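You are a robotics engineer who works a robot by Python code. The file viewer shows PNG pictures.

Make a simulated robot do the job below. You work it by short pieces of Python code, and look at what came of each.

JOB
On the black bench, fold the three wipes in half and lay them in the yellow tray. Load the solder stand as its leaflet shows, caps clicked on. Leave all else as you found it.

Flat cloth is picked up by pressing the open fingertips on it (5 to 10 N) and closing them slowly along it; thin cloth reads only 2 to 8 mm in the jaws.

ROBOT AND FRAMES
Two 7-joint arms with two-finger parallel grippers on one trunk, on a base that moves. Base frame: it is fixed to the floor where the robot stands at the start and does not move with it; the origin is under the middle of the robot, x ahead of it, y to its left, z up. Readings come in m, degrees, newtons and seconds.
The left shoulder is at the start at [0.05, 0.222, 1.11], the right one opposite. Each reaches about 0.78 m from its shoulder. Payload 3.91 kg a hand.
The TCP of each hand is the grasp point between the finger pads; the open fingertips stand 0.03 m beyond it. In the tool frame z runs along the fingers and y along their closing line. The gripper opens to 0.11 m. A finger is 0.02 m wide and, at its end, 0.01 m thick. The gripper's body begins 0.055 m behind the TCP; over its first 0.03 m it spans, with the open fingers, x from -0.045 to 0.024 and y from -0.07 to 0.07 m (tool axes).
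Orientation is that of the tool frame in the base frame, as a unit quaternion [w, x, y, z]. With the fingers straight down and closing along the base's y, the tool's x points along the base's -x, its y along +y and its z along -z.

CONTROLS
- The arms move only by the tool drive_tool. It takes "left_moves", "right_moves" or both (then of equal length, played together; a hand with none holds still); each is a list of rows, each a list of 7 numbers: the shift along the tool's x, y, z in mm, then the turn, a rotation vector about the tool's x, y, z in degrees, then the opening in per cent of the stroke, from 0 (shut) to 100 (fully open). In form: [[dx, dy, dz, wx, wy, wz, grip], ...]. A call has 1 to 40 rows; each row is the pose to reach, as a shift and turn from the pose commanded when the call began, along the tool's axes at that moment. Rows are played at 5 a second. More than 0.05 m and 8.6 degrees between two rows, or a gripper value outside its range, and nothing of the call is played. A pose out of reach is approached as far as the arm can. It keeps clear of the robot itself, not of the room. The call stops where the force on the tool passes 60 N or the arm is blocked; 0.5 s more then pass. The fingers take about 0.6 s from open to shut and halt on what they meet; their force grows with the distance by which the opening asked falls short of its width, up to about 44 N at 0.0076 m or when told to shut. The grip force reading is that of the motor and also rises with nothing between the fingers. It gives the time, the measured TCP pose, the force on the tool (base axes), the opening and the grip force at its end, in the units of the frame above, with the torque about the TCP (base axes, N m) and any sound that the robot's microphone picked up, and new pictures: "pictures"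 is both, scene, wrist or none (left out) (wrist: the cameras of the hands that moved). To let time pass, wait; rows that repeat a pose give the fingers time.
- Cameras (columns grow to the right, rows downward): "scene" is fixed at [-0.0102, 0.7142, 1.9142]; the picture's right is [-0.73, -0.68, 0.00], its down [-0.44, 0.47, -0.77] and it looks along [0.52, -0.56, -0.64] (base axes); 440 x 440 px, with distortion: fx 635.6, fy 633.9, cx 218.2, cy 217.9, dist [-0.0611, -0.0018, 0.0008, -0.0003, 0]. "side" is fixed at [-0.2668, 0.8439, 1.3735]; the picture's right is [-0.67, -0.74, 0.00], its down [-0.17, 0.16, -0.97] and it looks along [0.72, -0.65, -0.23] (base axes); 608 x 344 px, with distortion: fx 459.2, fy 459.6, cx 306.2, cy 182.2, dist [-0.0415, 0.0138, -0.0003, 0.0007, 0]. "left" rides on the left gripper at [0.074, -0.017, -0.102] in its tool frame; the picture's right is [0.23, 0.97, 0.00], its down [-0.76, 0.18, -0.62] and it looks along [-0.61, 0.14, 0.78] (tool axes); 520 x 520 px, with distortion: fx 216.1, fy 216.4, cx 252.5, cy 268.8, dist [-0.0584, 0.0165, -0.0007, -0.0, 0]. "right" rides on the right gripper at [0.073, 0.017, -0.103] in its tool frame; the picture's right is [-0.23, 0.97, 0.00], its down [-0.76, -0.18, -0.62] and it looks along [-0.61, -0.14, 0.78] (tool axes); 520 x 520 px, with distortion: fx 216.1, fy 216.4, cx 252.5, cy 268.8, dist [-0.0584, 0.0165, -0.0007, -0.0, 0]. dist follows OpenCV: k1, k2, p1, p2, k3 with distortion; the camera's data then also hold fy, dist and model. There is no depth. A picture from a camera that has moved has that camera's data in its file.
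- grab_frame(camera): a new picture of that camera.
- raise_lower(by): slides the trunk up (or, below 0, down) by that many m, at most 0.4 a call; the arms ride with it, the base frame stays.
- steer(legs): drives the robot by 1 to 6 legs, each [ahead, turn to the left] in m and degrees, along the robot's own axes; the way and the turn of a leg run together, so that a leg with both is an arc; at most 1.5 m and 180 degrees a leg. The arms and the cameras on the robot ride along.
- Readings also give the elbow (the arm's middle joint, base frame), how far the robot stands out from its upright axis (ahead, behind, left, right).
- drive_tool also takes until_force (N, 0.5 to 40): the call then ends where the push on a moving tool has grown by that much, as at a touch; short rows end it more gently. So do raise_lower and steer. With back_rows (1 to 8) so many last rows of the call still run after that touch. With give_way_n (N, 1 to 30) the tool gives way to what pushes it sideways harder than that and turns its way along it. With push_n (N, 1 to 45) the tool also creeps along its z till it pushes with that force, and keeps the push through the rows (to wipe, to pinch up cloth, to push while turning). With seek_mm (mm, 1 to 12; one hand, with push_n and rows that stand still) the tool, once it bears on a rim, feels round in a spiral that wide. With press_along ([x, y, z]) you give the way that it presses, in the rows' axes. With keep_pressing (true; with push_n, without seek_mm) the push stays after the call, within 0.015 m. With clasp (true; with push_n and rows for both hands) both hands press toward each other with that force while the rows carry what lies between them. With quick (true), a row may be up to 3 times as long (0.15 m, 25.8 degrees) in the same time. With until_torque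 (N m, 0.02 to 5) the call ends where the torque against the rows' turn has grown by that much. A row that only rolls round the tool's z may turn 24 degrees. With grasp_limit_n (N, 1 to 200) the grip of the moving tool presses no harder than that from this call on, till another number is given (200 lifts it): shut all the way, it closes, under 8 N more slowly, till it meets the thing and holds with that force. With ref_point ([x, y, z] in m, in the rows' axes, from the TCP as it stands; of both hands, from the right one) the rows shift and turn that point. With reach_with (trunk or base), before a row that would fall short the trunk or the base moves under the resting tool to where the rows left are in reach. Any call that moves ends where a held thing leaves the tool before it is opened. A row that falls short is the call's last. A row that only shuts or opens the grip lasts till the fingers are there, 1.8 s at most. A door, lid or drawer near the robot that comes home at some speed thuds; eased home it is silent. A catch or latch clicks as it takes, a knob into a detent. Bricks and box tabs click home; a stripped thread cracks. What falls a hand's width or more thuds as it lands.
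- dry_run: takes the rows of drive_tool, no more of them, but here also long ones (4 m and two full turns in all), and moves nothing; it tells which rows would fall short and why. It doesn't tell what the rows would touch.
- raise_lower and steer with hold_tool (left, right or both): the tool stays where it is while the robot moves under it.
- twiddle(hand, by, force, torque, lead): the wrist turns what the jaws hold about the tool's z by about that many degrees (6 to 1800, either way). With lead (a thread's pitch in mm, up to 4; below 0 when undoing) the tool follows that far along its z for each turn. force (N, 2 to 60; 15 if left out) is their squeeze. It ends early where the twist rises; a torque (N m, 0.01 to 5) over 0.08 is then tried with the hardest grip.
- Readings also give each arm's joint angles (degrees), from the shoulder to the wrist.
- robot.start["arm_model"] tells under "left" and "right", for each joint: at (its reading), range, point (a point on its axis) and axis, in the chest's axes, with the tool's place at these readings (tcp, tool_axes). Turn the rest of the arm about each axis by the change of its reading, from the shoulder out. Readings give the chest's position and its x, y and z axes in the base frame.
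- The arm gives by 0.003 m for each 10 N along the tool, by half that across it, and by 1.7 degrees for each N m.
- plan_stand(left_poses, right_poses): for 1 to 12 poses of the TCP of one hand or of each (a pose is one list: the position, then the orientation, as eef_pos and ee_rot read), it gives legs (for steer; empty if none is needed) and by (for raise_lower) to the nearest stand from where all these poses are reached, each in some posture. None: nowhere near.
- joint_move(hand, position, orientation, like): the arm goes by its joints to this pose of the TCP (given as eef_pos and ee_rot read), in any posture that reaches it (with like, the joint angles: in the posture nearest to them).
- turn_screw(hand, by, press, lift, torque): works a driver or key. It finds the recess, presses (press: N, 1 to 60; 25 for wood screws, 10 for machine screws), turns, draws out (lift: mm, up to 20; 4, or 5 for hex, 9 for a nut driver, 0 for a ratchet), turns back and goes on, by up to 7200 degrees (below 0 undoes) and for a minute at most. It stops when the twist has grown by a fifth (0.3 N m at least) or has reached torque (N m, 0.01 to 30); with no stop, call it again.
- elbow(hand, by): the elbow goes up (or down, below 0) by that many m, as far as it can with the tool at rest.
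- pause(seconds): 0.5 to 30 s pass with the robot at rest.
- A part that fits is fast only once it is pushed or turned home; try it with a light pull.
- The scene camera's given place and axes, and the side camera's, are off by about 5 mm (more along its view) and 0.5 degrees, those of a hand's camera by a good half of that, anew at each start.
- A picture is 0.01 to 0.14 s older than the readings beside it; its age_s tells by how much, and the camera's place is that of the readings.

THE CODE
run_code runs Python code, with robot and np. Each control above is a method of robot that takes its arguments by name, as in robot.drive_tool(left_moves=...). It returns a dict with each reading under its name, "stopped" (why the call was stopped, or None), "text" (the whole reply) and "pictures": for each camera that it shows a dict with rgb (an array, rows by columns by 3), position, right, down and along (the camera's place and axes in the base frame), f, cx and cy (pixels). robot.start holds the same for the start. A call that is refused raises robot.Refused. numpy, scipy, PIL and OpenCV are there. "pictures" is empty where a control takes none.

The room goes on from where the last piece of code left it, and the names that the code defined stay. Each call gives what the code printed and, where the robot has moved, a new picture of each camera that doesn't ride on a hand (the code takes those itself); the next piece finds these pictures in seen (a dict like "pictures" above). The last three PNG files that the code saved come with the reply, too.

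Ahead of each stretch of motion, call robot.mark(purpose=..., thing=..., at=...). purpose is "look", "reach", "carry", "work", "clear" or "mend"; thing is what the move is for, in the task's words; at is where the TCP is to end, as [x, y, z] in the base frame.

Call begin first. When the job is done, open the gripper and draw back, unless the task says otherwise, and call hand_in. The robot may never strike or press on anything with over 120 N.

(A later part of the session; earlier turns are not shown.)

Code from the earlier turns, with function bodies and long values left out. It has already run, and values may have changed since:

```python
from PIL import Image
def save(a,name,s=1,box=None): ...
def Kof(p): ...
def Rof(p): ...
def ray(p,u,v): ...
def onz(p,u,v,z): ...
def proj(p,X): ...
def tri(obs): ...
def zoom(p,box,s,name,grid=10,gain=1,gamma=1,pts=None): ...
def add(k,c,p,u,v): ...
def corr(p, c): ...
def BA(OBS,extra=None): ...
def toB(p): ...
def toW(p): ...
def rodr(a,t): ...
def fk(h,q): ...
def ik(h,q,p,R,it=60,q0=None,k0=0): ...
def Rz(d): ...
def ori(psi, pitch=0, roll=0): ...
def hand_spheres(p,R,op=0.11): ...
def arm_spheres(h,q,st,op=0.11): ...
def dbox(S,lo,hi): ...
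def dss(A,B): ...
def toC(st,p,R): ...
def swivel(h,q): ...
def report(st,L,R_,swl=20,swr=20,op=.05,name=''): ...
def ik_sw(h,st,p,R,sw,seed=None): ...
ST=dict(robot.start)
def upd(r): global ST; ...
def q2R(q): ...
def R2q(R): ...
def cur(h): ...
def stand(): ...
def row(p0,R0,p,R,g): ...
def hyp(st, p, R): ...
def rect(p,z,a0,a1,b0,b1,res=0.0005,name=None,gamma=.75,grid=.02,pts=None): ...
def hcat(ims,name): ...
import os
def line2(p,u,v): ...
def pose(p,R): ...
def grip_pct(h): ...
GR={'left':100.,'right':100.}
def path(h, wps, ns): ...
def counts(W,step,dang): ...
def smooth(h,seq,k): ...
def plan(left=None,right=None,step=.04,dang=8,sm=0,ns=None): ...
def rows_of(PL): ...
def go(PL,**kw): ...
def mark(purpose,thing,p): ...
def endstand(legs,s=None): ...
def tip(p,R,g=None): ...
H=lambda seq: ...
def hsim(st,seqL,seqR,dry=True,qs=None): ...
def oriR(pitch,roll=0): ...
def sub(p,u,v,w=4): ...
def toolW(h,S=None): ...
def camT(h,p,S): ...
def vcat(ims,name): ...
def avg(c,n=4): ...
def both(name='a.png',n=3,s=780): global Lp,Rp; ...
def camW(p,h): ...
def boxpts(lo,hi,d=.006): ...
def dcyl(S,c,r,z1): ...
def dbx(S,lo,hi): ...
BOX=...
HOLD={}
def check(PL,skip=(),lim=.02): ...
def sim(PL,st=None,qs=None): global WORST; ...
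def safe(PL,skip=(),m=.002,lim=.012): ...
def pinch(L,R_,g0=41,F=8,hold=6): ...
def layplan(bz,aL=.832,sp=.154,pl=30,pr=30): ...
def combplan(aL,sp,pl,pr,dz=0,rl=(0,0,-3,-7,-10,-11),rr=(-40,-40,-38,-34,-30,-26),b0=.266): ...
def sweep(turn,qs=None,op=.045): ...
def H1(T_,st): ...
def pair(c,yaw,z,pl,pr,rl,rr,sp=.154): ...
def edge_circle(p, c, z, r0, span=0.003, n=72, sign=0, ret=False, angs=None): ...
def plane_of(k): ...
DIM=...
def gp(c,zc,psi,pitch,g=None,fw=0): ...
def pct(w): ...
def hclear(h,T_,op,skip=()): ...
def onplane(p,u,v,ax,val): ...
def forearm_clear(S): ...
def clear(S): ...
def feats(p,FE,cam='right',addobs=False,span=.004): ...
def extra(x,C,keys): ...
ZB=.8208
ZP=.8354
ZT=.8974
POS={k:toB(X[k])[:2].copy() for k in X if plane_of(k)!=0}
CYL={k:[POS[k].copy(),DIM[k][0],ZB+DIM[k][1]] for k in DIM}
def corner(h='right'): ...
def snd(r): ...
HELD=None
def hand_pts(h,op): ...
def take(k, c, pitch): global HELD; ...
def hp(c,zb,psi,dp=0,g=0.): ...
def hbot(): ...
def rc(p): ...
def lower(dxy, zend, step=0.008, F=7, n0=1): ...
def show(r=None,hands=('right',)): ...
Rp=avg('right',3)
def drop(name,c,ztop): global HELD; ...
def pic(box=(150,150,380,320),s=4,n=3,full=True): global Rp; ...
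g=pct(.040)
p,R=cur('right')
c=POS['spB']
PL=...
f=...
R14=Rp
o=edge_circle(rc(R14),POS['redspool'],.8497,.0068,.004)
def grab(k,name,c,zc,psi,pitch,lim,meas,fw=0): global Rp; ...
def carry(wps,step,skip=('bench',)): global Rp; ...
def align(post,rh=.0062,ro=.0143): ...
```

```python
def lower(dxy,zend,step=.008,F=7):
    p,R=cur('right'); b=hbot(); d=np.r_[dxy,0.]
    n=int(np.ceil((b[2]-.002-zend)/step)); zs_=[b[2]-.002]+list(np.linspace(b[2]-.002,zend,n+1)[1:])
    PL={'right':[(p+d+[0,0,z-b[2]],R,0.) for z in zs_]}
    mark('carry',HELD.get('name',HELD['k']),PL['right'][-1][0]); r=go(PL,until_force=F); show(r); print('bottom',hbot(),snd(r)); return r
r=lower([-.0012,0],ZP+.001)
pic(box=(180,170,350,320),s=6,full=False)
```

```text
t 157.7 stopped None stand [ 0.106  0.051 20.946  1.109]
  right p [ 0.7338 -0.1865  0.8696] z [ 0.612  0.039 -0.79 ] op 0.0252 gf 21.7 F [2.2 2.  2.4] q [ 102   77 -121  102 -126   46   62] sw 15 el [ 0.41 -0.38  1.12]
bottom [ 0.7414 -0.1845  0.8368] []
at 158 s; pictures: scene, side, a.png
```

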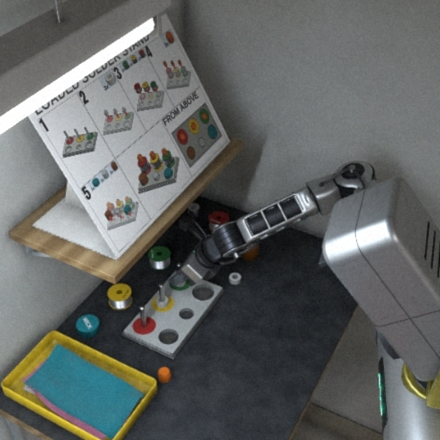

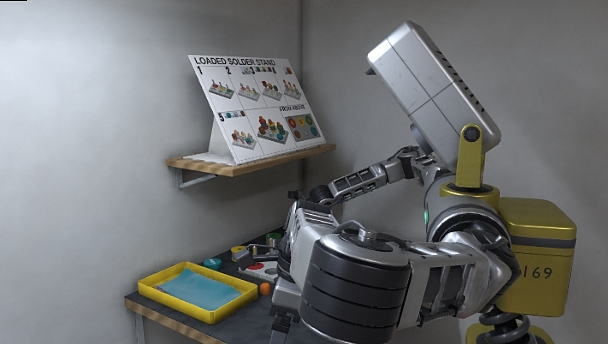

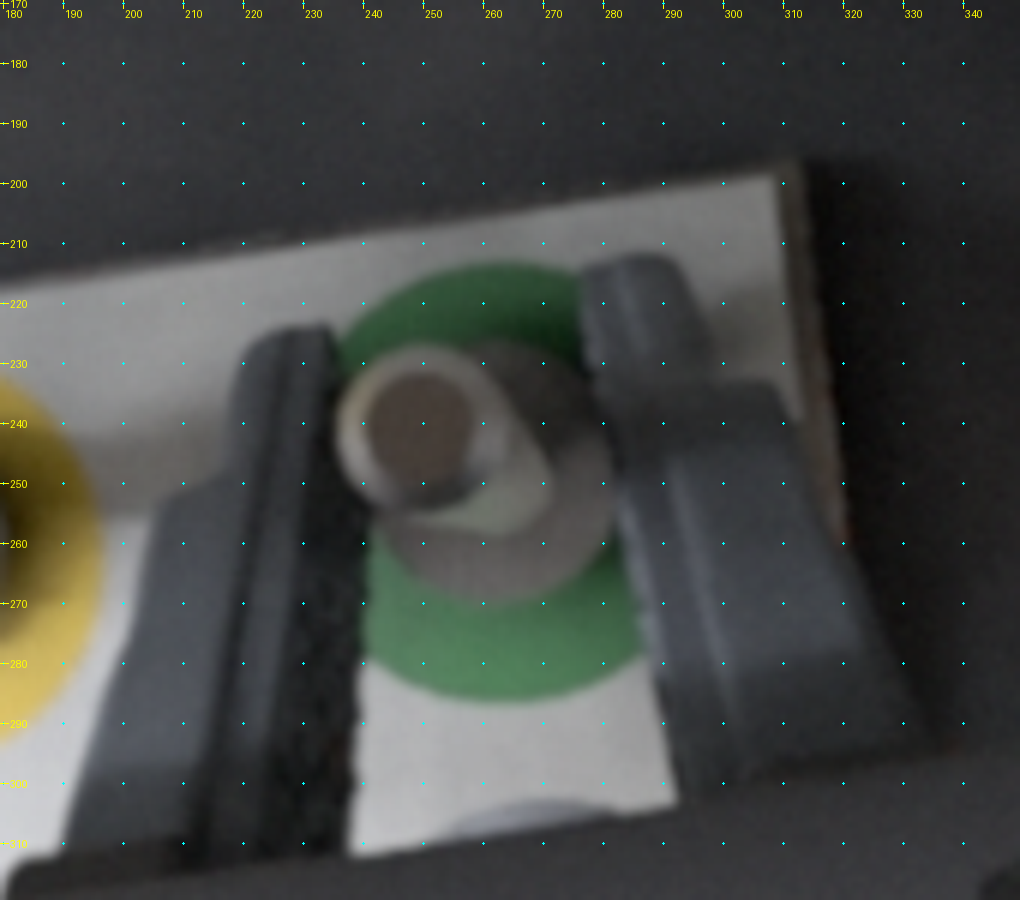

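```python
def reach(name,g,wps,step,skip=(),m=.001,g_open=None):
    p,R=cur('right'); go_=g_open or g
    PL=plan(right=[(p,R,go_)]+wps,step=[1]+step,dang=7); PL['right']=PL['right'][:1]+smooth('right',PL['right'][1:],1)
    if not safe(PL,skip=skip,m=m): return False
    mark('reach',name,PL['right'][-1][0]); r=go(PL); show(r); print(snd(r)); pic(); return r['stopped'] is None
drop('spB',POS['postG'],ZP+.010)
g=pct(.040); c=POS['spA']
if reach('spacer',g,[gp([.703,-.19],.862,2,38,g),gp([.655,-.25],.862,-10,38,g),gp(c,ZB+.026,-15,38,g,-.0015)],[.02,.03,.016],skip=('spB',)):
    f=feats(Rp,dict(spA=(ZB+.010,.0143),flux=(.854,.021),capB=(.841,.009),capC=(.841,.009),h3=(ZP,.0257),h2=(ZP,.0167)),span=.003)
```

```text
rows 9 {'right err': (0, 0), 'r wall': (36, 8), 'r back': (149, 0), 'r shelf': (74, 4), 'r strut': (137, 0), 'arm-arm': (417, 0)}
  end right [ 104  100 -121  124 -139   63   75] sw 6
  right {'fing:plate': (4, 0)}
t 160.2 stopped None stand [ 0.106  0.051 20.946  1.109]
  right p [ 0.626  -0.2671  0.8762] z [ 0.596 -0.159 -0.787] op 0.0401 gf 0.0 F [2.5 0.8 1.5] q [ 104  101 -120  124 -139   63   74] sw 6 el [ 0.31 -0.43  1.09]
[]
  spA [ 0.639  -0.2683] d [0.9 0.7] r 14.4 inl 1.0
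  flux [ 0.6463 -0.3632] d [0.7 0.3] r 21.28 inl 0.93
  capB [ 0.7507 -0.294 ] d [-0.1  3.1] r 10.08 inl 0.85
  capC [ 0.7034 -0.3899] d [0.2 1.2] r 10.15 inl 0.82
  h3 [ 0.6786 -0.1847] d [1.2 0.2] r 25.61 inl 1.0
  h2 [ 0.6789 -0.1099] d [ 1.5 -0.1] r 16.54 inl 0.96
at 160 s; pictures: scene, side, a.png
```

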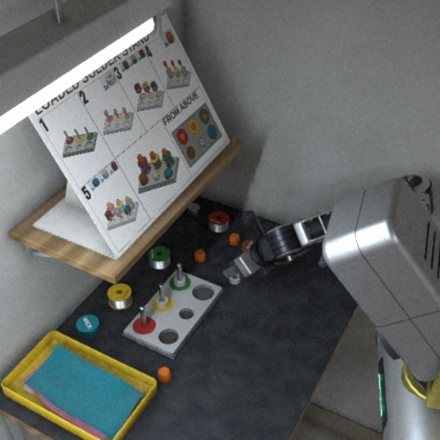

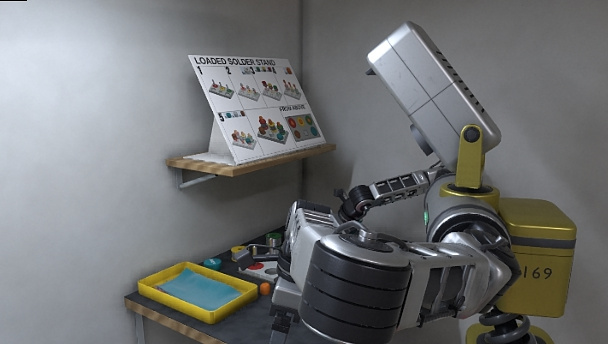

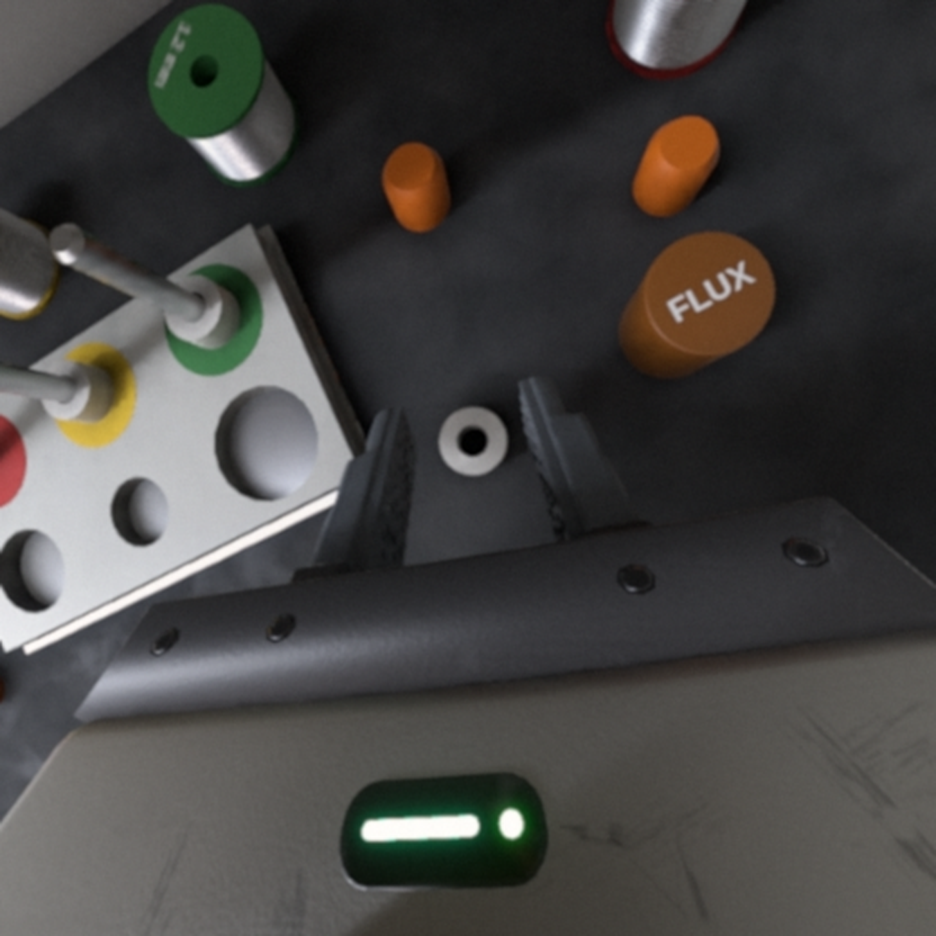

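```python
R15=Rp
for k in('flux','capB','capC'): POS[k]=f[k][0]; CYL[k][0]=POS[k]
if grab('spA','spacer',f['spA'][0],.003,-15,38,22,(ZB+.010,.0062,.002),fw=-.0015):
    b=hbot()
    if carry([hp(b+[0,.002,0],.856,-15),hp([.67,-.17],.893,-2),hp([.715,-.06],.912,10),hp(POS['postR'],ZT+.005,14)],[.018,.035,.035,.014]): align('postR')
```

```text
rows 3 {'right err': (0, 0), 'r wall': (36, 0), 'r back': (255, 1), 'r shelf': (105, 0), 'r strut': (210, 0), 'arm-arm': (429, 0)}
  end right [ 103   98 -124  123 -143   60   79] sw 10
  right {'fing:bench': (3, 2), 'fing:plate': (11, 2)}
[ 0.6378 -0.2677  0.8238] None []
t 162.5 stopped None stand [ 0.106  0.051 20.946  1.109]
  right p [ 0.6275 -0.2649  0.8537] z [ 0.596 -0.159 -0.787] op 0.0262 gf 20.1 F [2.7 1.5 3.1] q [ 102   98 -123  123 -143   60   79] sw 10 el [ 0.32 -0.42  1.09]
[]
in hand (array([ 0.64  , -0.2666]), np.float64(0.006187460901497631), np.float64(0.9027777777777778))
held spA bottom in tool [-10.4042  -1.6226  33.6395] top [-4.2385 -1.6181 25.7666]
rows 12 {'right err': (0, 0), 'r wall': (37, 0), 'r back': (153, 11), 'r shelf': (23, 8), 'r strut': (157, 11), 'arm-arm': (393, 9)}
  end right [ 105   59 -113  104 -120   56   64] sw 12
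  right {'fing:postR': (5, 11)}
t 165.4 stopped None stand [ 0.106  0.051 20.942  1.109]
  right p [ 0.7298 -0.0388  0.9358] z [ 0.596  0.151 -0.789] op 0.0262 gf 20.1 F [2.2 0.6 2.4] q [ 104   60 -112  104 -119   57   63] sw 12 el [ 0.47 -0.31  1.14]
bottom [ 0.7415 -0.0341  0.9029] []
  post Y [ 0.  -0.6] 0.92
  post G [-0.3 -0.7] 0.85
  target post (array([ 0.7416, -0.0352]), np.float64(0.004778729380149046), np.float64(1.0))
  hole pred [ 0.7415 -0.0341  0.9129] meas (array([ 0.7418, -0.0348]), np.float64(0.006212442363917054), np.float64(1.0)) (array([ 0.7419, -0.0349]), np.float64(0.014120253252159381), np.float64(0.9444444444444444)) up [ 0.0033 -0.0036  1.    ]
at 165 s; pictures: scene, side, a.png
```

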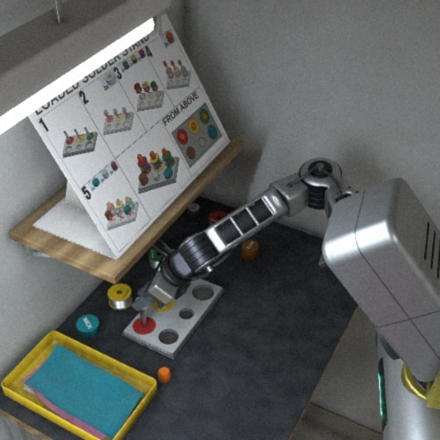

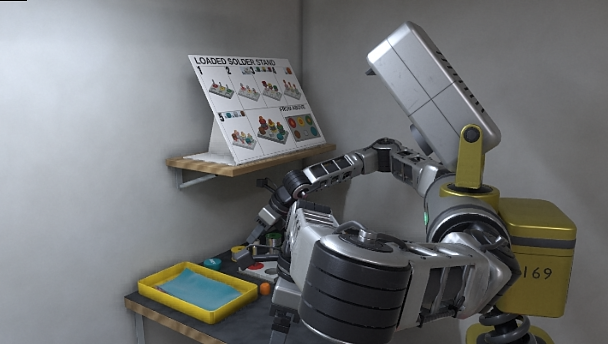

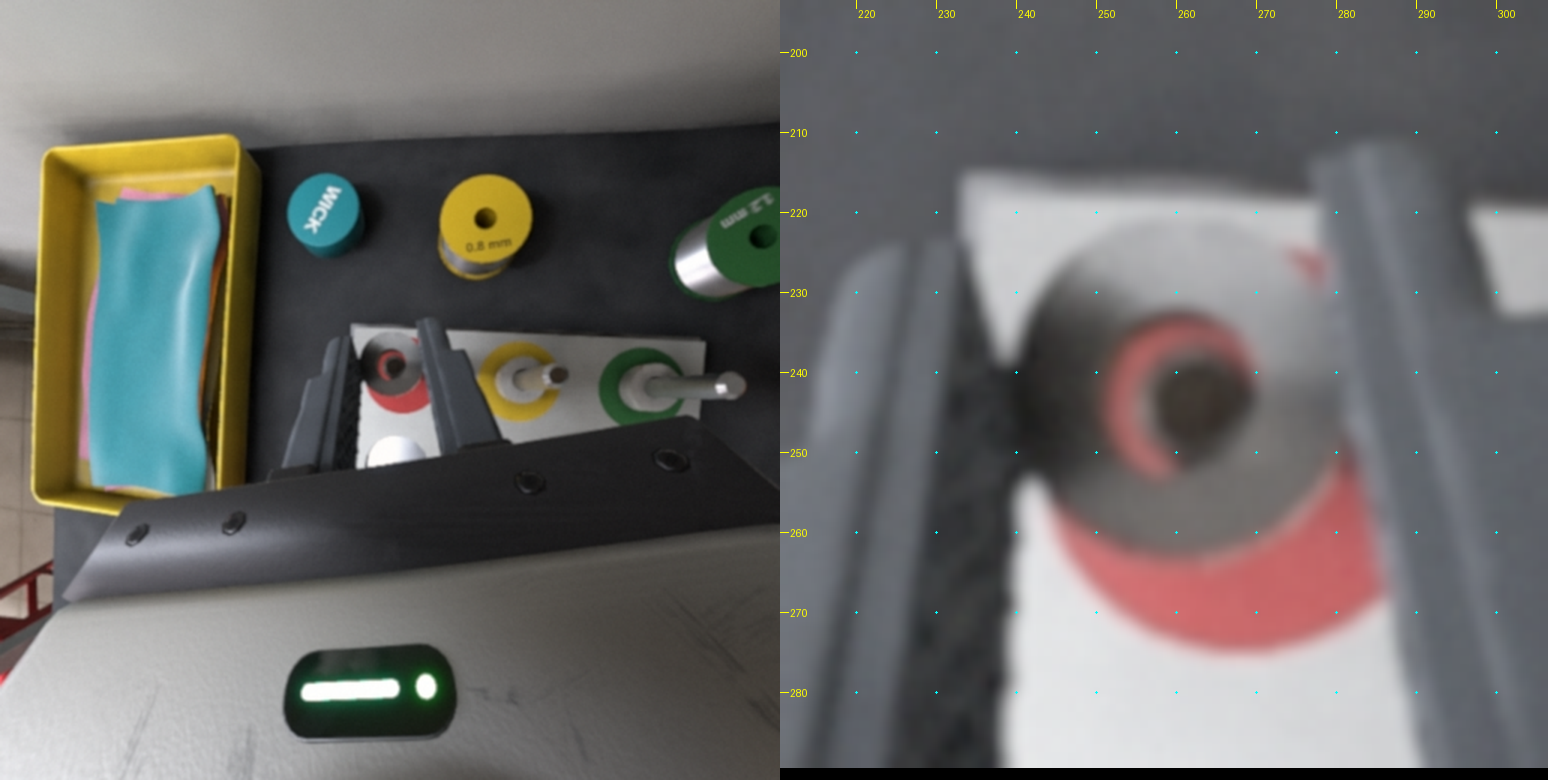

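```python
R16=Rp
r=lower([-.0002,-.0003],ZP+.0005)
if r['stopped'] is None and hbot()[2]<ZP+.003:
    drop('spA',POS['postR'],ZP+.010)
    POS['yelspool']=np.array([.8390,-.0805]); CYL['yelspool'][0]=POS['yelspool']; c=POS['yelspool']
    g=pct(.068)
    if reach('yellow spool',g,[gp([.742,-.035],.885,18,42,pct(.045)),gp([.765,-.04],.911,32,48,pct(.05)),gp([.825,-.072],.895,52,44,g),gp(c,ZB+.040,60,38,g)],[.025,.02,.03,.02],skip=('spA',),g_open=pct(.040)):
        f=feats(Rp,dict(yelspool=(.8497,.0273),wick=(.843,.025)),span=.003)
```

```text
t 168.5 stopped None stand [ 0.106  0.051 20.942  1.11 ]
  right p [ 0.7301 -0.0388  0.8696] z [ 0.596  0.151 -0.789] op 0.0262 gf 19.5 F [ 2.3 -0.9  3.1] q [  96   58 -115  102 -129   50   70] sw 16 el [ 0.48 -0.3   1.12]
bottom [ 0.7418 -0.0342  0.8367] []
rows 11 {'right err': (0, 0), 'r wall': (125, 5), 'r back': (28, 10), 'r shelf': (17, 8), 'r strut': (66, 9), 'arm-arm': (392, 0)}
  end right [  87   50 -101   49  -52   52  -54] sw 12
  right {'fing:plate': (4, 0)}
t 171.5 stopped None stand [ 0.106  0.051 20.942  1.109]
  right p [ 0.8335 -0.0894  0.8903] z [ 0.307  0.534 -0.788] op 0.0683 gf 0.1 F [1.7 0.2 2. ] q [  87   50 -101   49  -52   52  -54] sw 11 el [ 0.5  -0.27  1.09]
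[]
  yelspool [ 0.8385 -0.0811] d [-0.5 -0.6] r 27.27 inl 1.0
  wick [0.8495 0.0254] d [0.6 0.5] r 24.81 inl 1.0
at 171 s; pictures: scene, side, a.png
```

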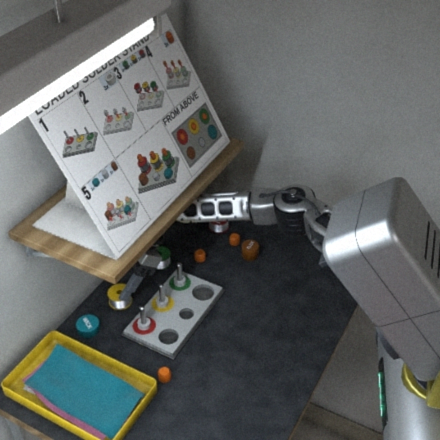

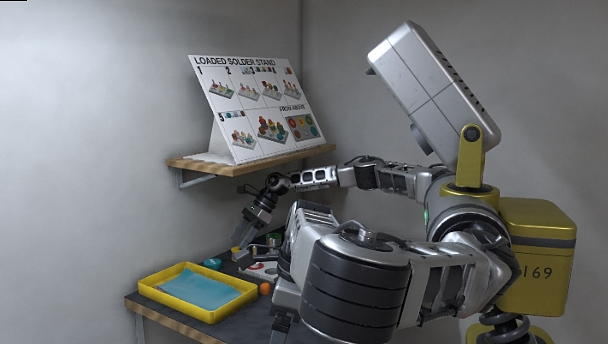

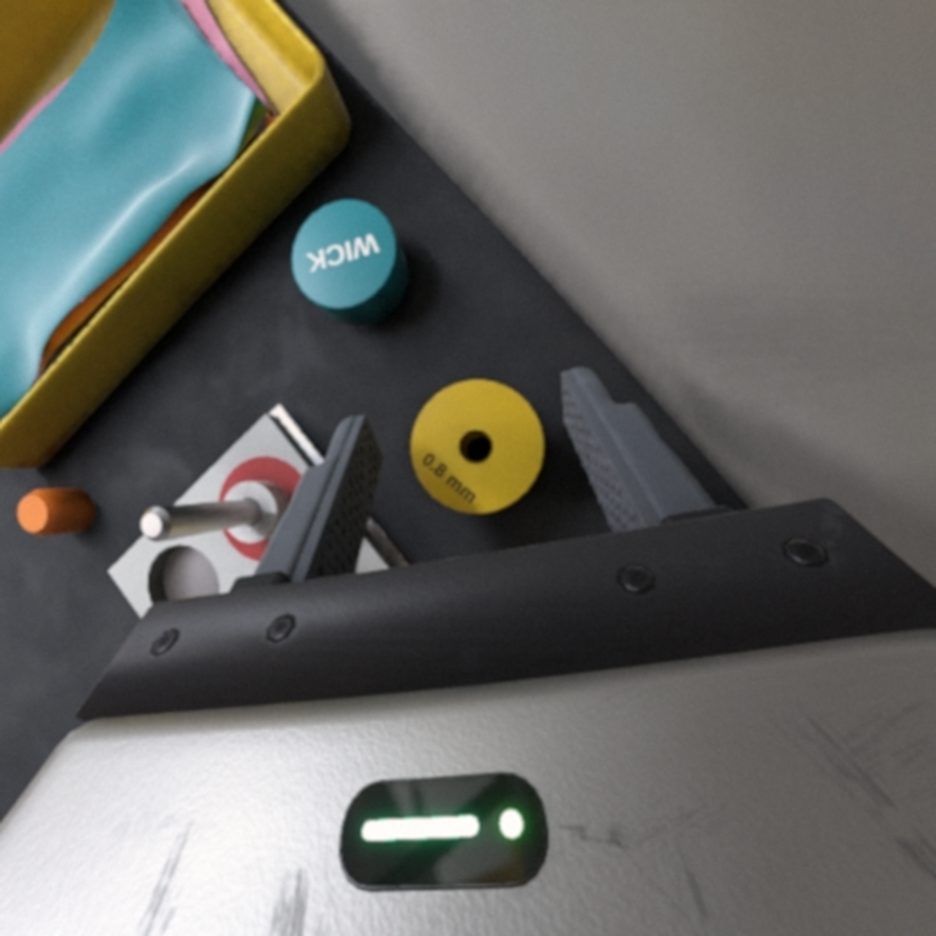

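```python
print(POS); print(CYL); print(DIM); print(BOX); print(GR, cur('right'), corner(), f.get('yelspool'))
pic()
```

```text
{'redspool': array([ 0.7684, -0.4239]), 'yelspool': array([ 0.839 , -0.0805]), 'grnspool': array([ 0.8286, -0.2336]), 'flux': array([ 0.6463, -0.3632]), 'wick': array([0.8489, 0.0249]), 'tip': array([ 0.852 , -0.4365]), 'spA': array([ 0.6381, -0.2689]), 'spB': array([ 0.7814, -0.3399]), 'spC': array([ 0.8122, -0.1601]), 'capA': array([0.6341, 0.0498]), 'capB': array([ 0.7507, -0.294 ]), 'capC': array([ 0.7034, -0.3899]), 'postR': array([ 0.7416, -0.0345]), 'postY': array([ 0.7416, -0.1097]), 'discR': array([ 0.7406, -0.0351]), 'discY': array([ 0.7405, -0.11  ]), 'discG': array([ 0.7404, -0.1849]), 'h1': array([ 0.6778, -0.0347]), 'h2': array([ 0.6775, -0.1098]), 'h3': array([ 0.6774, -0.185 ]), 'postG': array([ 0.7416, -0.185 ])}
{'redspool': [array([ 0.7684, -0.4239]), 0.0273, 0.85], 'yelspool': [array([ 0.839 , -0.0805]), 0.0273, 0.8498], 'grnspool': [array([ 0.8286, -0.2336]), 0.0273, 0.8498], 'flux': [array([ 0.6463, -0.3632]), 0.021, 0.8548], 'wick': [array([0.8489, 0.0249]), 0.025, 0.8428], 'tip': [array([ 0.852 , -0.4365]), 0.016, 0.8438], 'capA': [array([0.6341, 0.0498]), 0.0125, 0.8418], 'capB': [array([ 0.7507, -0.294 ]), 0.0125, 0.8418], 'capC': [array([ 0.7034, -0.3899]), 0.0125, 0.8418], 'postR': [array([ 0.7416, -0.0345]), 0.005, 0.8974], 'postY': [array([ 0.7416, -0.1097]), 0.005, 0.8974], 'postG': [array([ 0.7416, -0.185 ]), 0.005, 0.8974], 'spC': [array([ 0.7405, -0.11  ]), 0.0143, 0.8454], 'spB': [array([ 0.7416, -0.185 ]), 0.0143, 0.8454], 'spA': [array([ 0.7416, -0.0345]), 0.0143, 0.8454]}
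{'redspool': (0.0273, 0.029), 'yelspool': (0.0273, 0.029), 'grnspool': (0.0273, 0.029), 'flux': (0.021, 0.034), 'wick': (0.025, 0.022), 'tip': (0.016, 0.023), 'spA': (0.0143, 0.01), 'spB': (0.0143, 0.01), 'spC': (0.0143, 0.01), 'capA': (0.0125, 0.021), 'capB': (0.0125, 0.021), 'capC': (0.0125, 0.021)}
{'rimR': ([0.625, 0.081, 0.8], [0.896, 0.085, 0.855]), 'rimL': ([0.625, 0.242, 0.8], [0.896, 0.246, 0.855]), 'rimN': ([0.625, 0.081, 0.8], [0.629, 0.246, 0.855]), 'rimF': ([0.892, 0.081, 0.8], [0.896, 0.246, 0.855]), 'plate': ([0.644, -0.221, 0.8], [0.774, 0.002, 0.8354]), 'bench': ([0.354, -0.51, 0.79], [0.91, 0.272, 0.8208]), 'shelf': ([0.669, -0.355, 1.133], [0.92, 0.115, 1.158]), 'back': ([0.91, -1, 0], [1, 1, 2]), 'strutL0': ([np.float64(0.72), 0.065, np.float64(1.1213000000000002)], [np.float64(0.74), 0.087, 1.14]), 'strutL1': ([np.float64(0.74), 0.065, np.float64(1.114)], [np.float64(0.76), 0.087, 1.14]), 'strutL2': ([np.float64(0.76), 0.065, np.float64(1.1067)], [np.float64(0.78), 0.087, 1.14]), 'strutL3': ([np.float64(0.78), 0.065, np.float64(1.0994000000000002)], [np.float64(0.8), 0.087, 1.14]), 'strutL4': ([np.float64(0.8), 0.065, np.float64(1.0921)], [np.float64(0.8200000000000001), 0.087, 1.14]), 'strutL5': ([np.float64(0.8200000000000001), 0.065, np.float64(1.0848)], [np.float64(0.8400000000000001), 0.087, 1.14]), 'strutL6': ([np.float64(0.8400000000000001), 0.065, np.float64(1.0775000000000001)], [np.float64(0.8600000000000001), 0.087, 1.14]), 'strutL7': ([np.float64(0.8600000000000001), 0.065, np.float64(1.0702)], [np.float64(0.8800000000000001), 0.087, 1.14]), 'strutL8': ([np.float64(0.8800000000000001), 0.065, np.float64(1.0629)], [np.float64(0.9000000000000001), 0.087, 1.14]), 'strutL9': ([np.float64(0.9000000000000001), 0.065, np.float64(1.0556)], [np.float64(0.9200000000000002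), 0.087, 1.14]), 'strutR0': ([np.float64(0.72), -0.325, np.float64(1.1213000000000002)], [np.float64(0.74), -0.303, 1.14]), 'strutR1': ([np.float64(0.74), -0.325, np.float64(1.114)], [np.float64(0.76), -0.303, 1.14]), 'strutR2': ([np.float64(0.76), -0.325, np.float64(1.1067)], [np.float64(0.78), -0.303, 1.14]), 'strutR3': ([np.float64(0.78), -0.325, np.float64(1.0994000000000002)], [np.float64(0.8), -0.303, 1.14]), 'strutR4': ([np.float64(0.8), -0.325, np.float64(1.0921)], [np.float64(0.8200000000000001), -0.303, 1.14]), 'strutR5': ([np.float64(0.8200000000000001), -0.325, np.float64(1.0848)], [np.float64(0.8400000000000001), -0.303, 1.14]), 'strutR6': ([np.float64(0.8400000000000001), -0.325, np.float64(1.0775000000000001)], [np.float64(0.8600000000000001), -0.303, 1.14]), 'strutR7': ([np.float64(0.8600000000000001), -0.325, np.float64(1.0702)], [np.float64(0.8800000000000001), -0.303, 1.14]), 'strutR8': ([np.float64(0.8800000000000001), -0.325, np.float64(1.0629)], [np.float64(0.9000000000000001), -0.303, 1.14]), 'strutR9': ([np.float64(0.9000000000000001), -0.325, np.float64(1.0556)], [np.float64(0.9200000000000002), -0.303, 1.14])}
{'left': 100.0, 'right': 61.705989110707804} (array([ 0.8335, -0.0894,  0.8903]), array([[ 0.3933,  0.8665,  0.3073],
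       [ 0.6827, -0.4991,  0.5336],
       [ 0.6158, -0.0001, -0.7879]])) [ 0.8388 -0.0802  0.8605] (array([ 0.8385, -0.0811]), np.float64(0.02726587571359152), np.float64(1.0))
at 171 s; pictures: a.png
```

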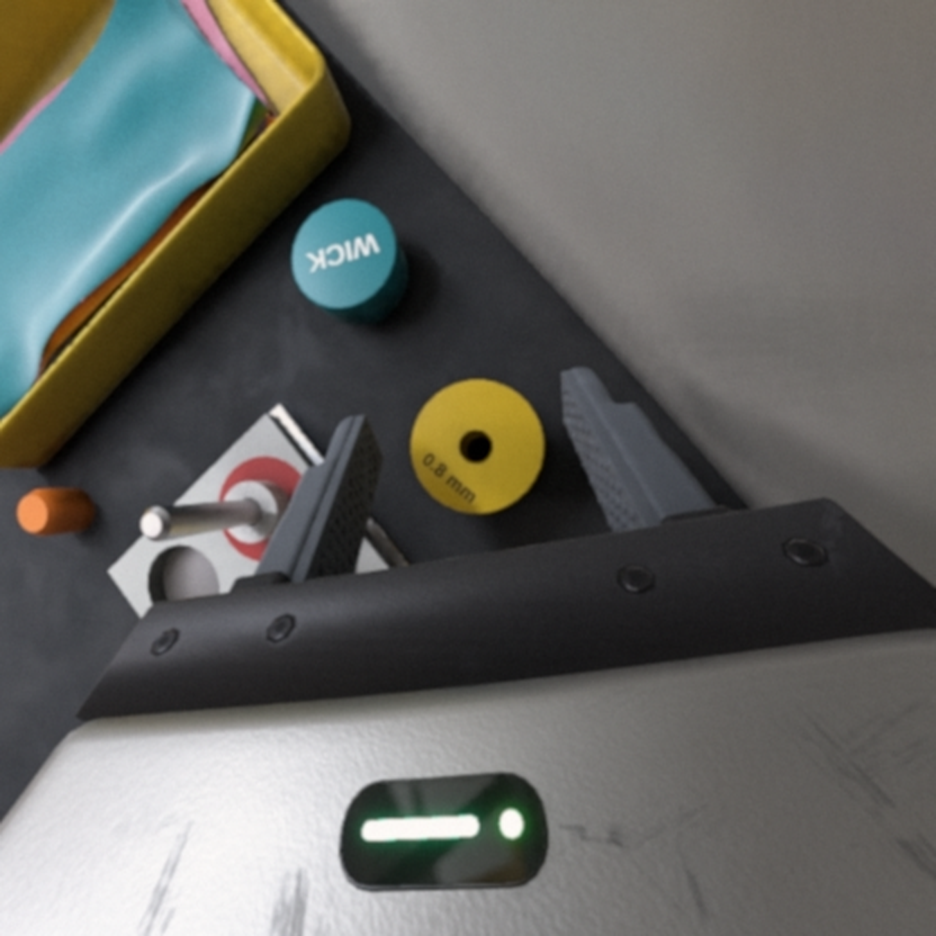

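```python
ok=grab('yelspool','yellow spool',f['yelspool'][0],.005,60,38,22,(.8497,.0067,.002),fw=-.0015)
print(ok); save(Rp['rgb'],'a.png',1.8)
if ok:
    c=hbot()[:2]; P=POS['postY']
    wps=[hp(c+[-.003,0],.850,57,4),hp(c+[-.025,-.008],.885,38,8),hp(P+[.030,.008],ZT+.008,20,4),hp(P,ZT+.005,12)]
    PL=plan(right=wps,step=[.02,.03,.03,.02],dang=7,sm=1); print(safe(PL,skip=('bench',),m=.001,lim=.03))
```

```text
rows 3 {'right err': (0, 0), 'r wall': (199, 0), 'r back': (29, 0), 'r shelf': (35, 0), 'r strut': (76, 0), 'arm-arm': (392, 1)}
  end right [  82   49 -100   46  -50   50  -58] sw 13
  right {'fing:bench': (5, 2), 'body:postY': (8, 2)}
[ 0.8377 -0.0827  0.8254] None []
t 174.2 stopped None stand [ 0.106  0.051 20.946  1.109]
  right p [ 0.8324 -0.0919  0.8554] z [ 0.308  0.533 -0.788] op 0.053 gf 20.9 F [1.4 0.4 1.4] q [  82   49 -100   46  -50   50  -57] sw 12 el [ 0.5  -0.26  1.08]
[]
in hand (array([ 0.8385, -0.0809]), np.float64(0.00659732859528785), np.float64(1.0))
held yelspool bottom in tool [-11.4055  -0.2289  34.9975] top [ 6.4489 -0.2576 12.1454]
True
rows 10 {'right err': (0, 0), 'r wall': (109, 9), 'r back': (41, 0), 'r shelf': (21, 7), 'r strut': (74, 1), 'arm-arm': (395, 0)}
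  end right [ 114   70 -123  106 -117   52   57] sw 13
  right {'fing:postY': (4, 7), 'body:postY': (5, 0), 'body:shelf': (21, 7), 'fing:plate': (26, 0), 'body:postG': (28, 0)}
True
at 174 s; pictures: scene, side, a.png
```

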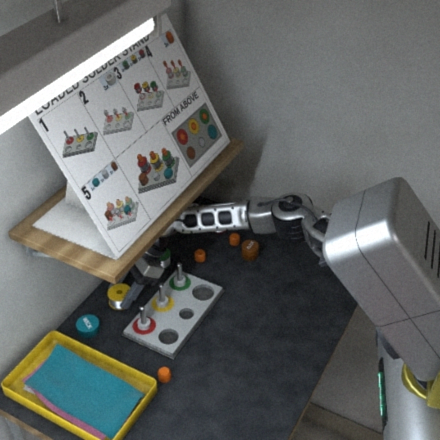

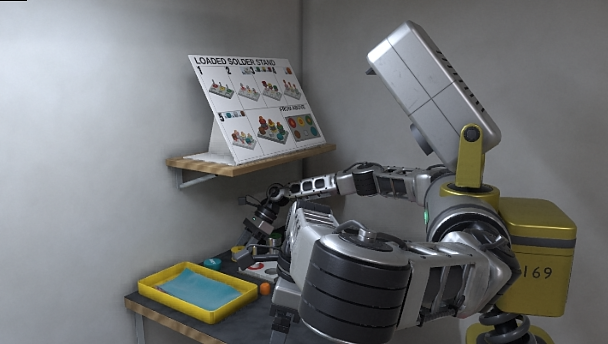

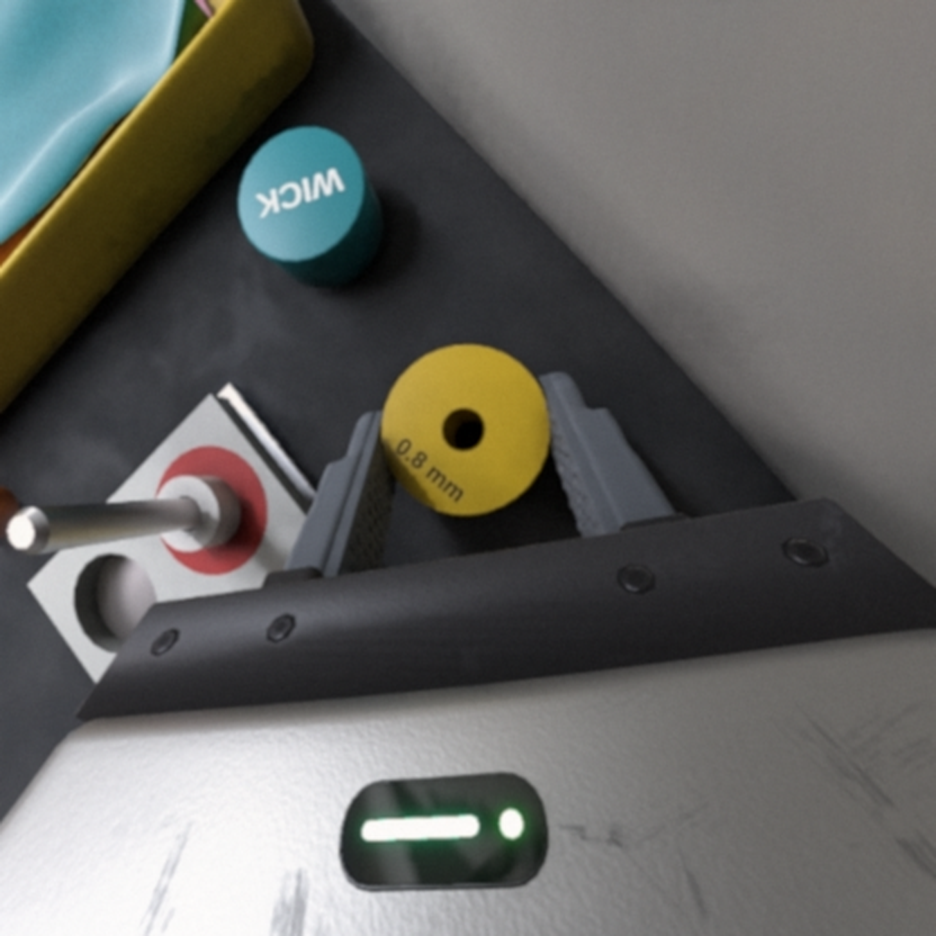

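```python
c=hbot()[:2]; P=POS['postY']
wps=[hp(c+[.0,0],.852,58,2),hp(c+[-.020,-.008],.888,40,7),hp(P+[.036,.010],ZT+.010,22,5),hp(P,ZT+.005,12)]
if carry(wps,[.02,.03,.03,.02]): align('postY',rh=.0067,ro=.0273)
```

```text
rows 10 {'right err': (0, 0), 'r wall': (109, 9), 'r back': (38, 0), 'r shelf': (19, 7), 'r strut': (70, 2), 'arm-arm': (394, 0)}
  end right [ 114   70 -123  106 -117   52   57] sw 13
  right {'fing:postY': (7, 8), 'body:postY': (8, 0)}
t 176.9 stopped None stand [ 0.106  0.051 20.946  1.11 ]
  right p [ 0.7298 -0.1136  0.9372] z [ 0.602  0.127 -0.789] op 0.053 gf 21.3 F [ 2.6 -0.7 -0.6] q [ 112   70 -121  106 -117   53   56] sw 12 el [ 0.43 -0.36  1.14]
bottom [ 0.7421 -0.1108  0.9026] []
  post R [0.4 0.3] 1.0
  post G [ 0.4 -0.6] 0.89
  target post (array([ 0.7425, -0.1093]), np.float64(0.004576392333030488), np.float64(0.9861111111111112))
  hole pred [ 0.7421 -0.1107  0.9316] meas (array([ 0.7424, -0.1099]), np.float64(0.006708939898711476), np.float64(1.0)) (array([ 0.7427, -0.1099]), np.float64(0.026836750701532224), np.float64(1.0)) up [0.0001 0.0042 1.    ]
at 177 s; pictures: scene, side, a.png
```

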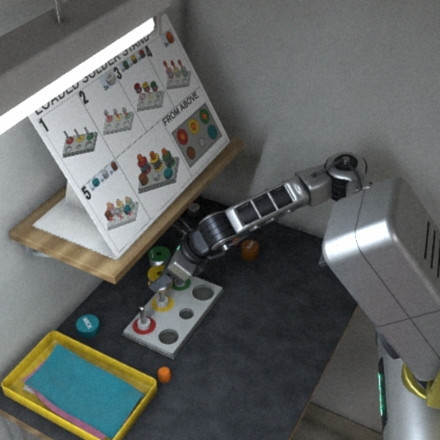

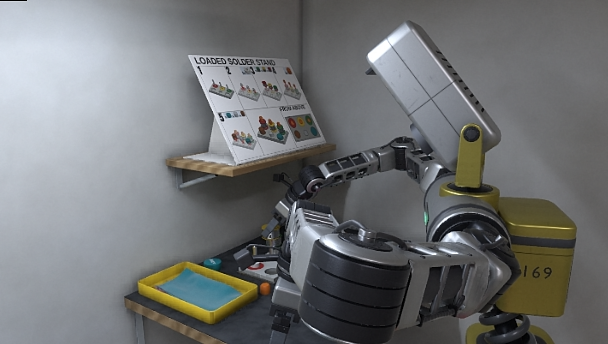

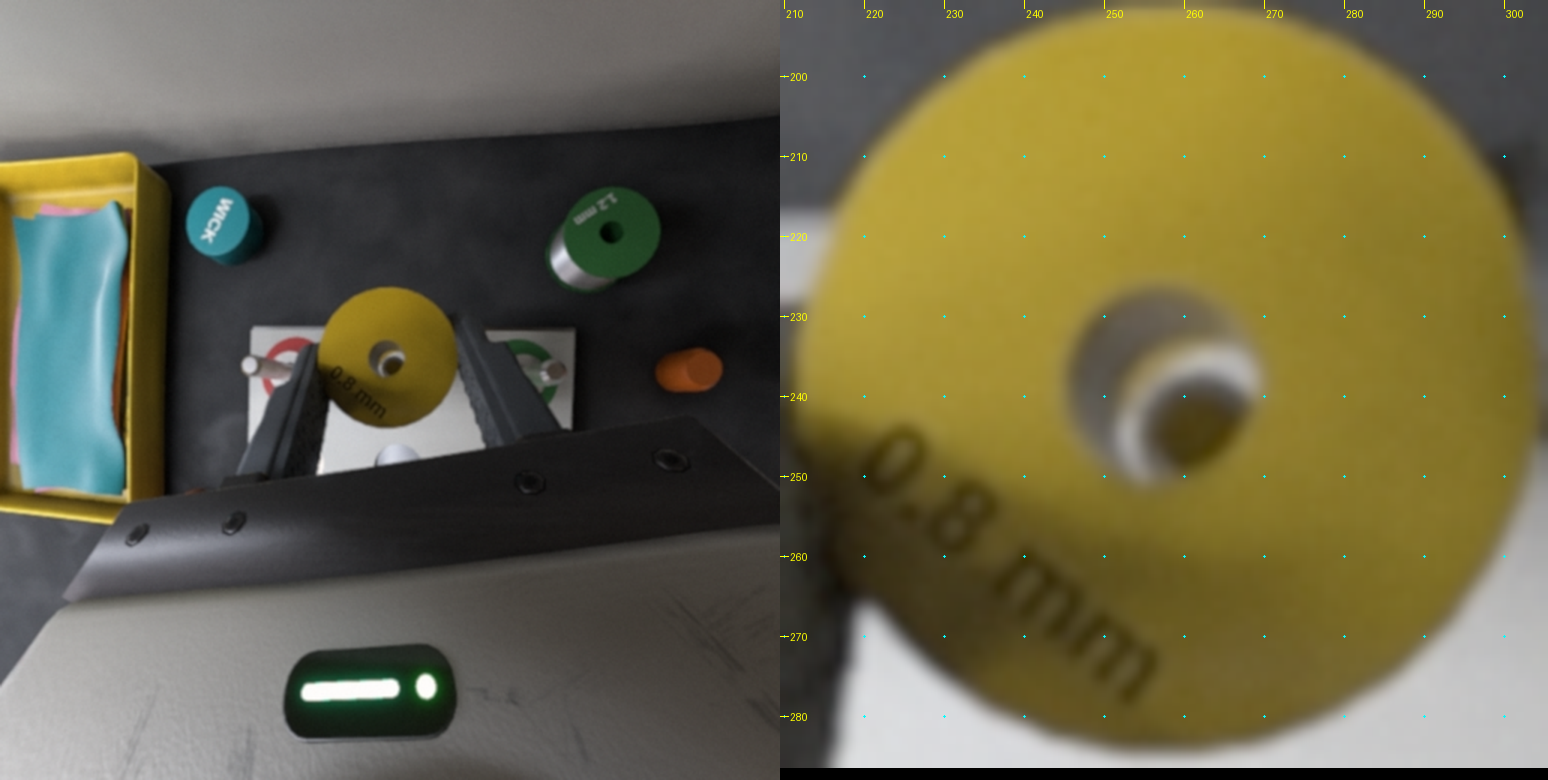

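```python
print(hclear('right',hp(POS['postY'],ZP+.010,12),.06,skip=('postY','spC','plate')))
r=lower([-.0002,.0004],ZP+.010-.0005,step=.010,F=7); pic()
```

```text
('postG', 20)
t 180.0 stopped stopped in row 7 (right hand): the force on the tool changed by as much as was asked; the commanded pose now lies on the row's line, as far along as the tool got stand [ 0.106  0.051 20.946  1.109]
  right p [ 0.7297 -0.1124  0.8834] z [ 0.602  0.127 -0.789] op 0.053 gf 20.9 F [ 1.8  0.2 -0.4] q [ 106   68 -124  104 -125   46   63] sw 17 el [ 0.44 -0.35  1.13]
bottom [ 0.7419 -0.1097  0.8488] []
at 180 s; pictures: scene, side, a.png
```

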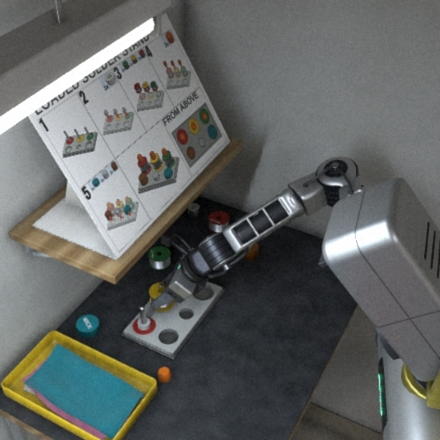

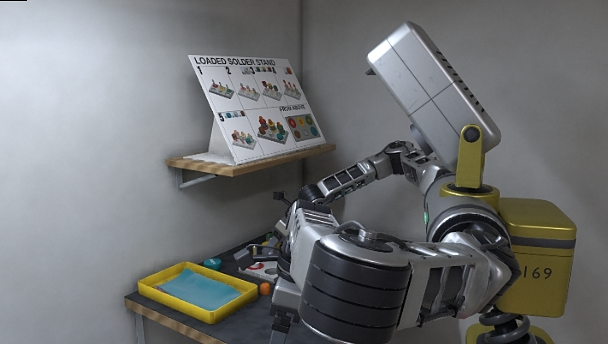

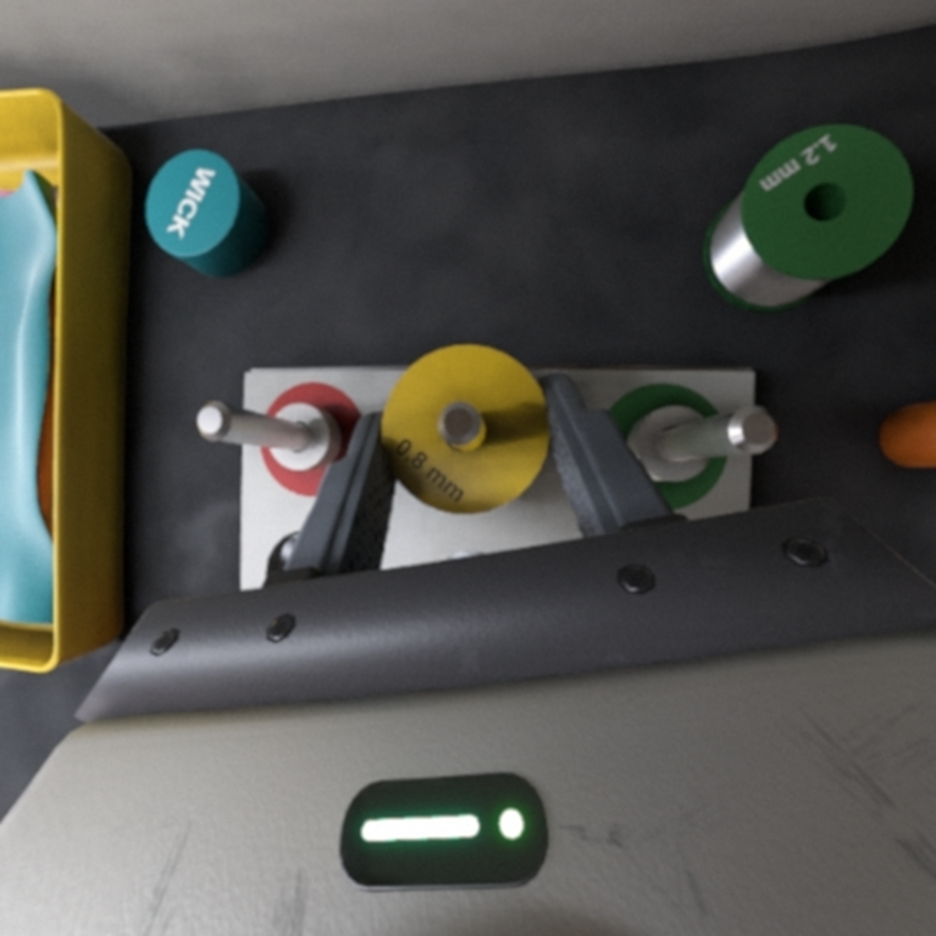

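```python
pc=rc(Rp)
for z in (.8454,.847,.8485,.850):
    print(z,[edge_circle(pc,POS['post'+c_],z,.0140,.002) for c_ in 'RG'])
f=feats(Rp,{'grnspool':(.8497,.0273),'wick':(.843,.025)})
print(edge_circle(pc,POS['grnspool'],.8497,.0067,.002))
H0=HELD; hold0=dict(HOLD)
drop('yellow spool',POS['postY'],.878)
c=POS['grnspool']; c0=corner()
g=pct(.068)
wps=[gp(c0[:2]+[.012,0],.895,14,40,g),gp([.790,-.150],.912,22,44,g),gp(c+[-.002,.010],.885,29,40,g),gp(c,ZB+.040,30,38,g)]
p,R=cur('right')
PL=plan(right=[(p,R,pct(.062))]+wps,step=[1,.025,.035,.035,.025],dang=7); PL['right']=PL['right'][:1]+smooth('right',PL['right'][1:],1)
print(safe(PL,m=.001,lim=.025))
```

```text
0.8454 [(array([ 0.7421, -0.0334]), np.float64(0.014469875136342045), np.float64(0.9583333333333334)), (array([ 0.7419, -0.1858]), np.float64(0.01468657894456814), np.float64(0.7222222222222222))]
0.847 [(array([ 0.742 , -0.0343]), np.float64(0.014318341418735675), np.float64(0.9583333333333334)), (array([ 0.7418, -0.1852]), np.float64(0.014526005604756698), np.float64(0.7222222222222222))]
0.8485 [(array([ 0.7418, -0.0352]), np.float64(0.014181709286254679), np.float64(0.9583333333333334)), (array([ 0.7417, -0.1846]), np.float64(0.014381939684386662), np.float64(0.6805555555555556))]
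0.85 [(array([ 0.7417, -0.0361]), np.float64(0.014041710787157477), np.float64(0.9583333333333334)), (array([ 0.7415, -0.184 ]), np.float64(0.01423179183738405), np.float64(0.6944444444444444))]
  grnspool [ 0.8287 -0.2333] d [0.1 0.3] r 27.56 inl 0.94
  wick [0.8499 0.0255] d [1.  0.6] r 24.9 inl 0.99
(array([ 0.8292, -0.2339]), np.float64(0.006712153035909167), np.float64(1.0))
rows 10 {'right err': (0, 0), 'r wall': (96, 4), 'r back': (51, 9), 'r shelf': (18, 5), 'r strut': (29, 7), 'arm-arm': (411, 0)}
  end right [  99   69 -118   65  -63   38  -25] sw 19
  right {'fing:yelspool': (3, 0), 'fing:grnspool': (13, 9), 'fing:postG': (16, 1), 'fing:postY': (17, 3), 'fing:plate': (18, 0), 'fing:spC': (18, 0), 'body:shelf': (19, 5), 'fing:postR': (21, 1), 'fing:spB': (23, 0), 'fing:spA': (24, 0), 'body:strutR0': (24, 7)}
True
at 180 s; pictures: scene, side
```

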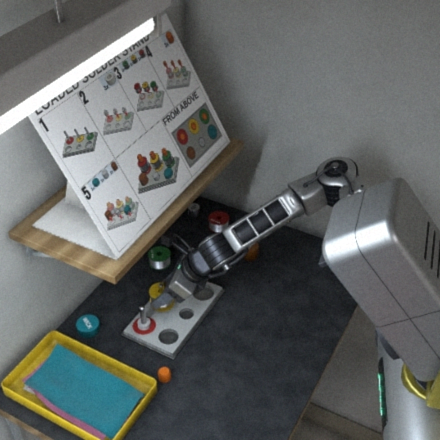

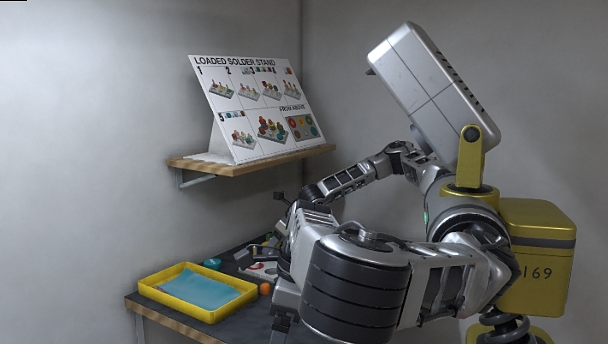

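```python
for k in('spA','spB','spC'): CYL[k][2]=.8476
CYL['yelspool'][2]=.8768
if reach('green spool',g,wps,[.025,.035,.035,.025],g_open=pct(.062)):
    f=feats(Rp,{'grnspool':(.8497,.0273)}); print(edge_circle(rc(Rp),POS['grnspool'],.8497,.0067,.002), corner())
```

```text
rows 10 {'right err': (0, 0), 'r wall': (96, 4), 'r back': (51, 9), 'r shelf': (18, 5), 'r strut': (29, 7), 'arm-arm': (411, 0)}
  end right [  99   69 -118   65  -63   38  -25] sw 19
  right {'fing:yelspool': (3, 0)}
t 182.7 stopped None stand [ 0.106  0.051 20.942  1.109]
  right p [ 0.8193 -0.2389  0.8905] z [ 0.533  0.312 -0.787] op 0.068 gf 0.1 F [ 1.8 -0.2  1. ] q [  96   69 -114   65  -64   39  -25] sw 17 el [ 0.44 -0.35  1.11]
[]
  grnspool [ 0.8287 -0.2335] d [0.  0.1] r 27.15 inl 1.0
(array([ 0.8287, -0.2334]), np.float64(0.006578648785509989), np.float64(1.0)) [ 0.8284 -0.2334  0.8607]
at 183 s; pictures: scene, side, a.png
```

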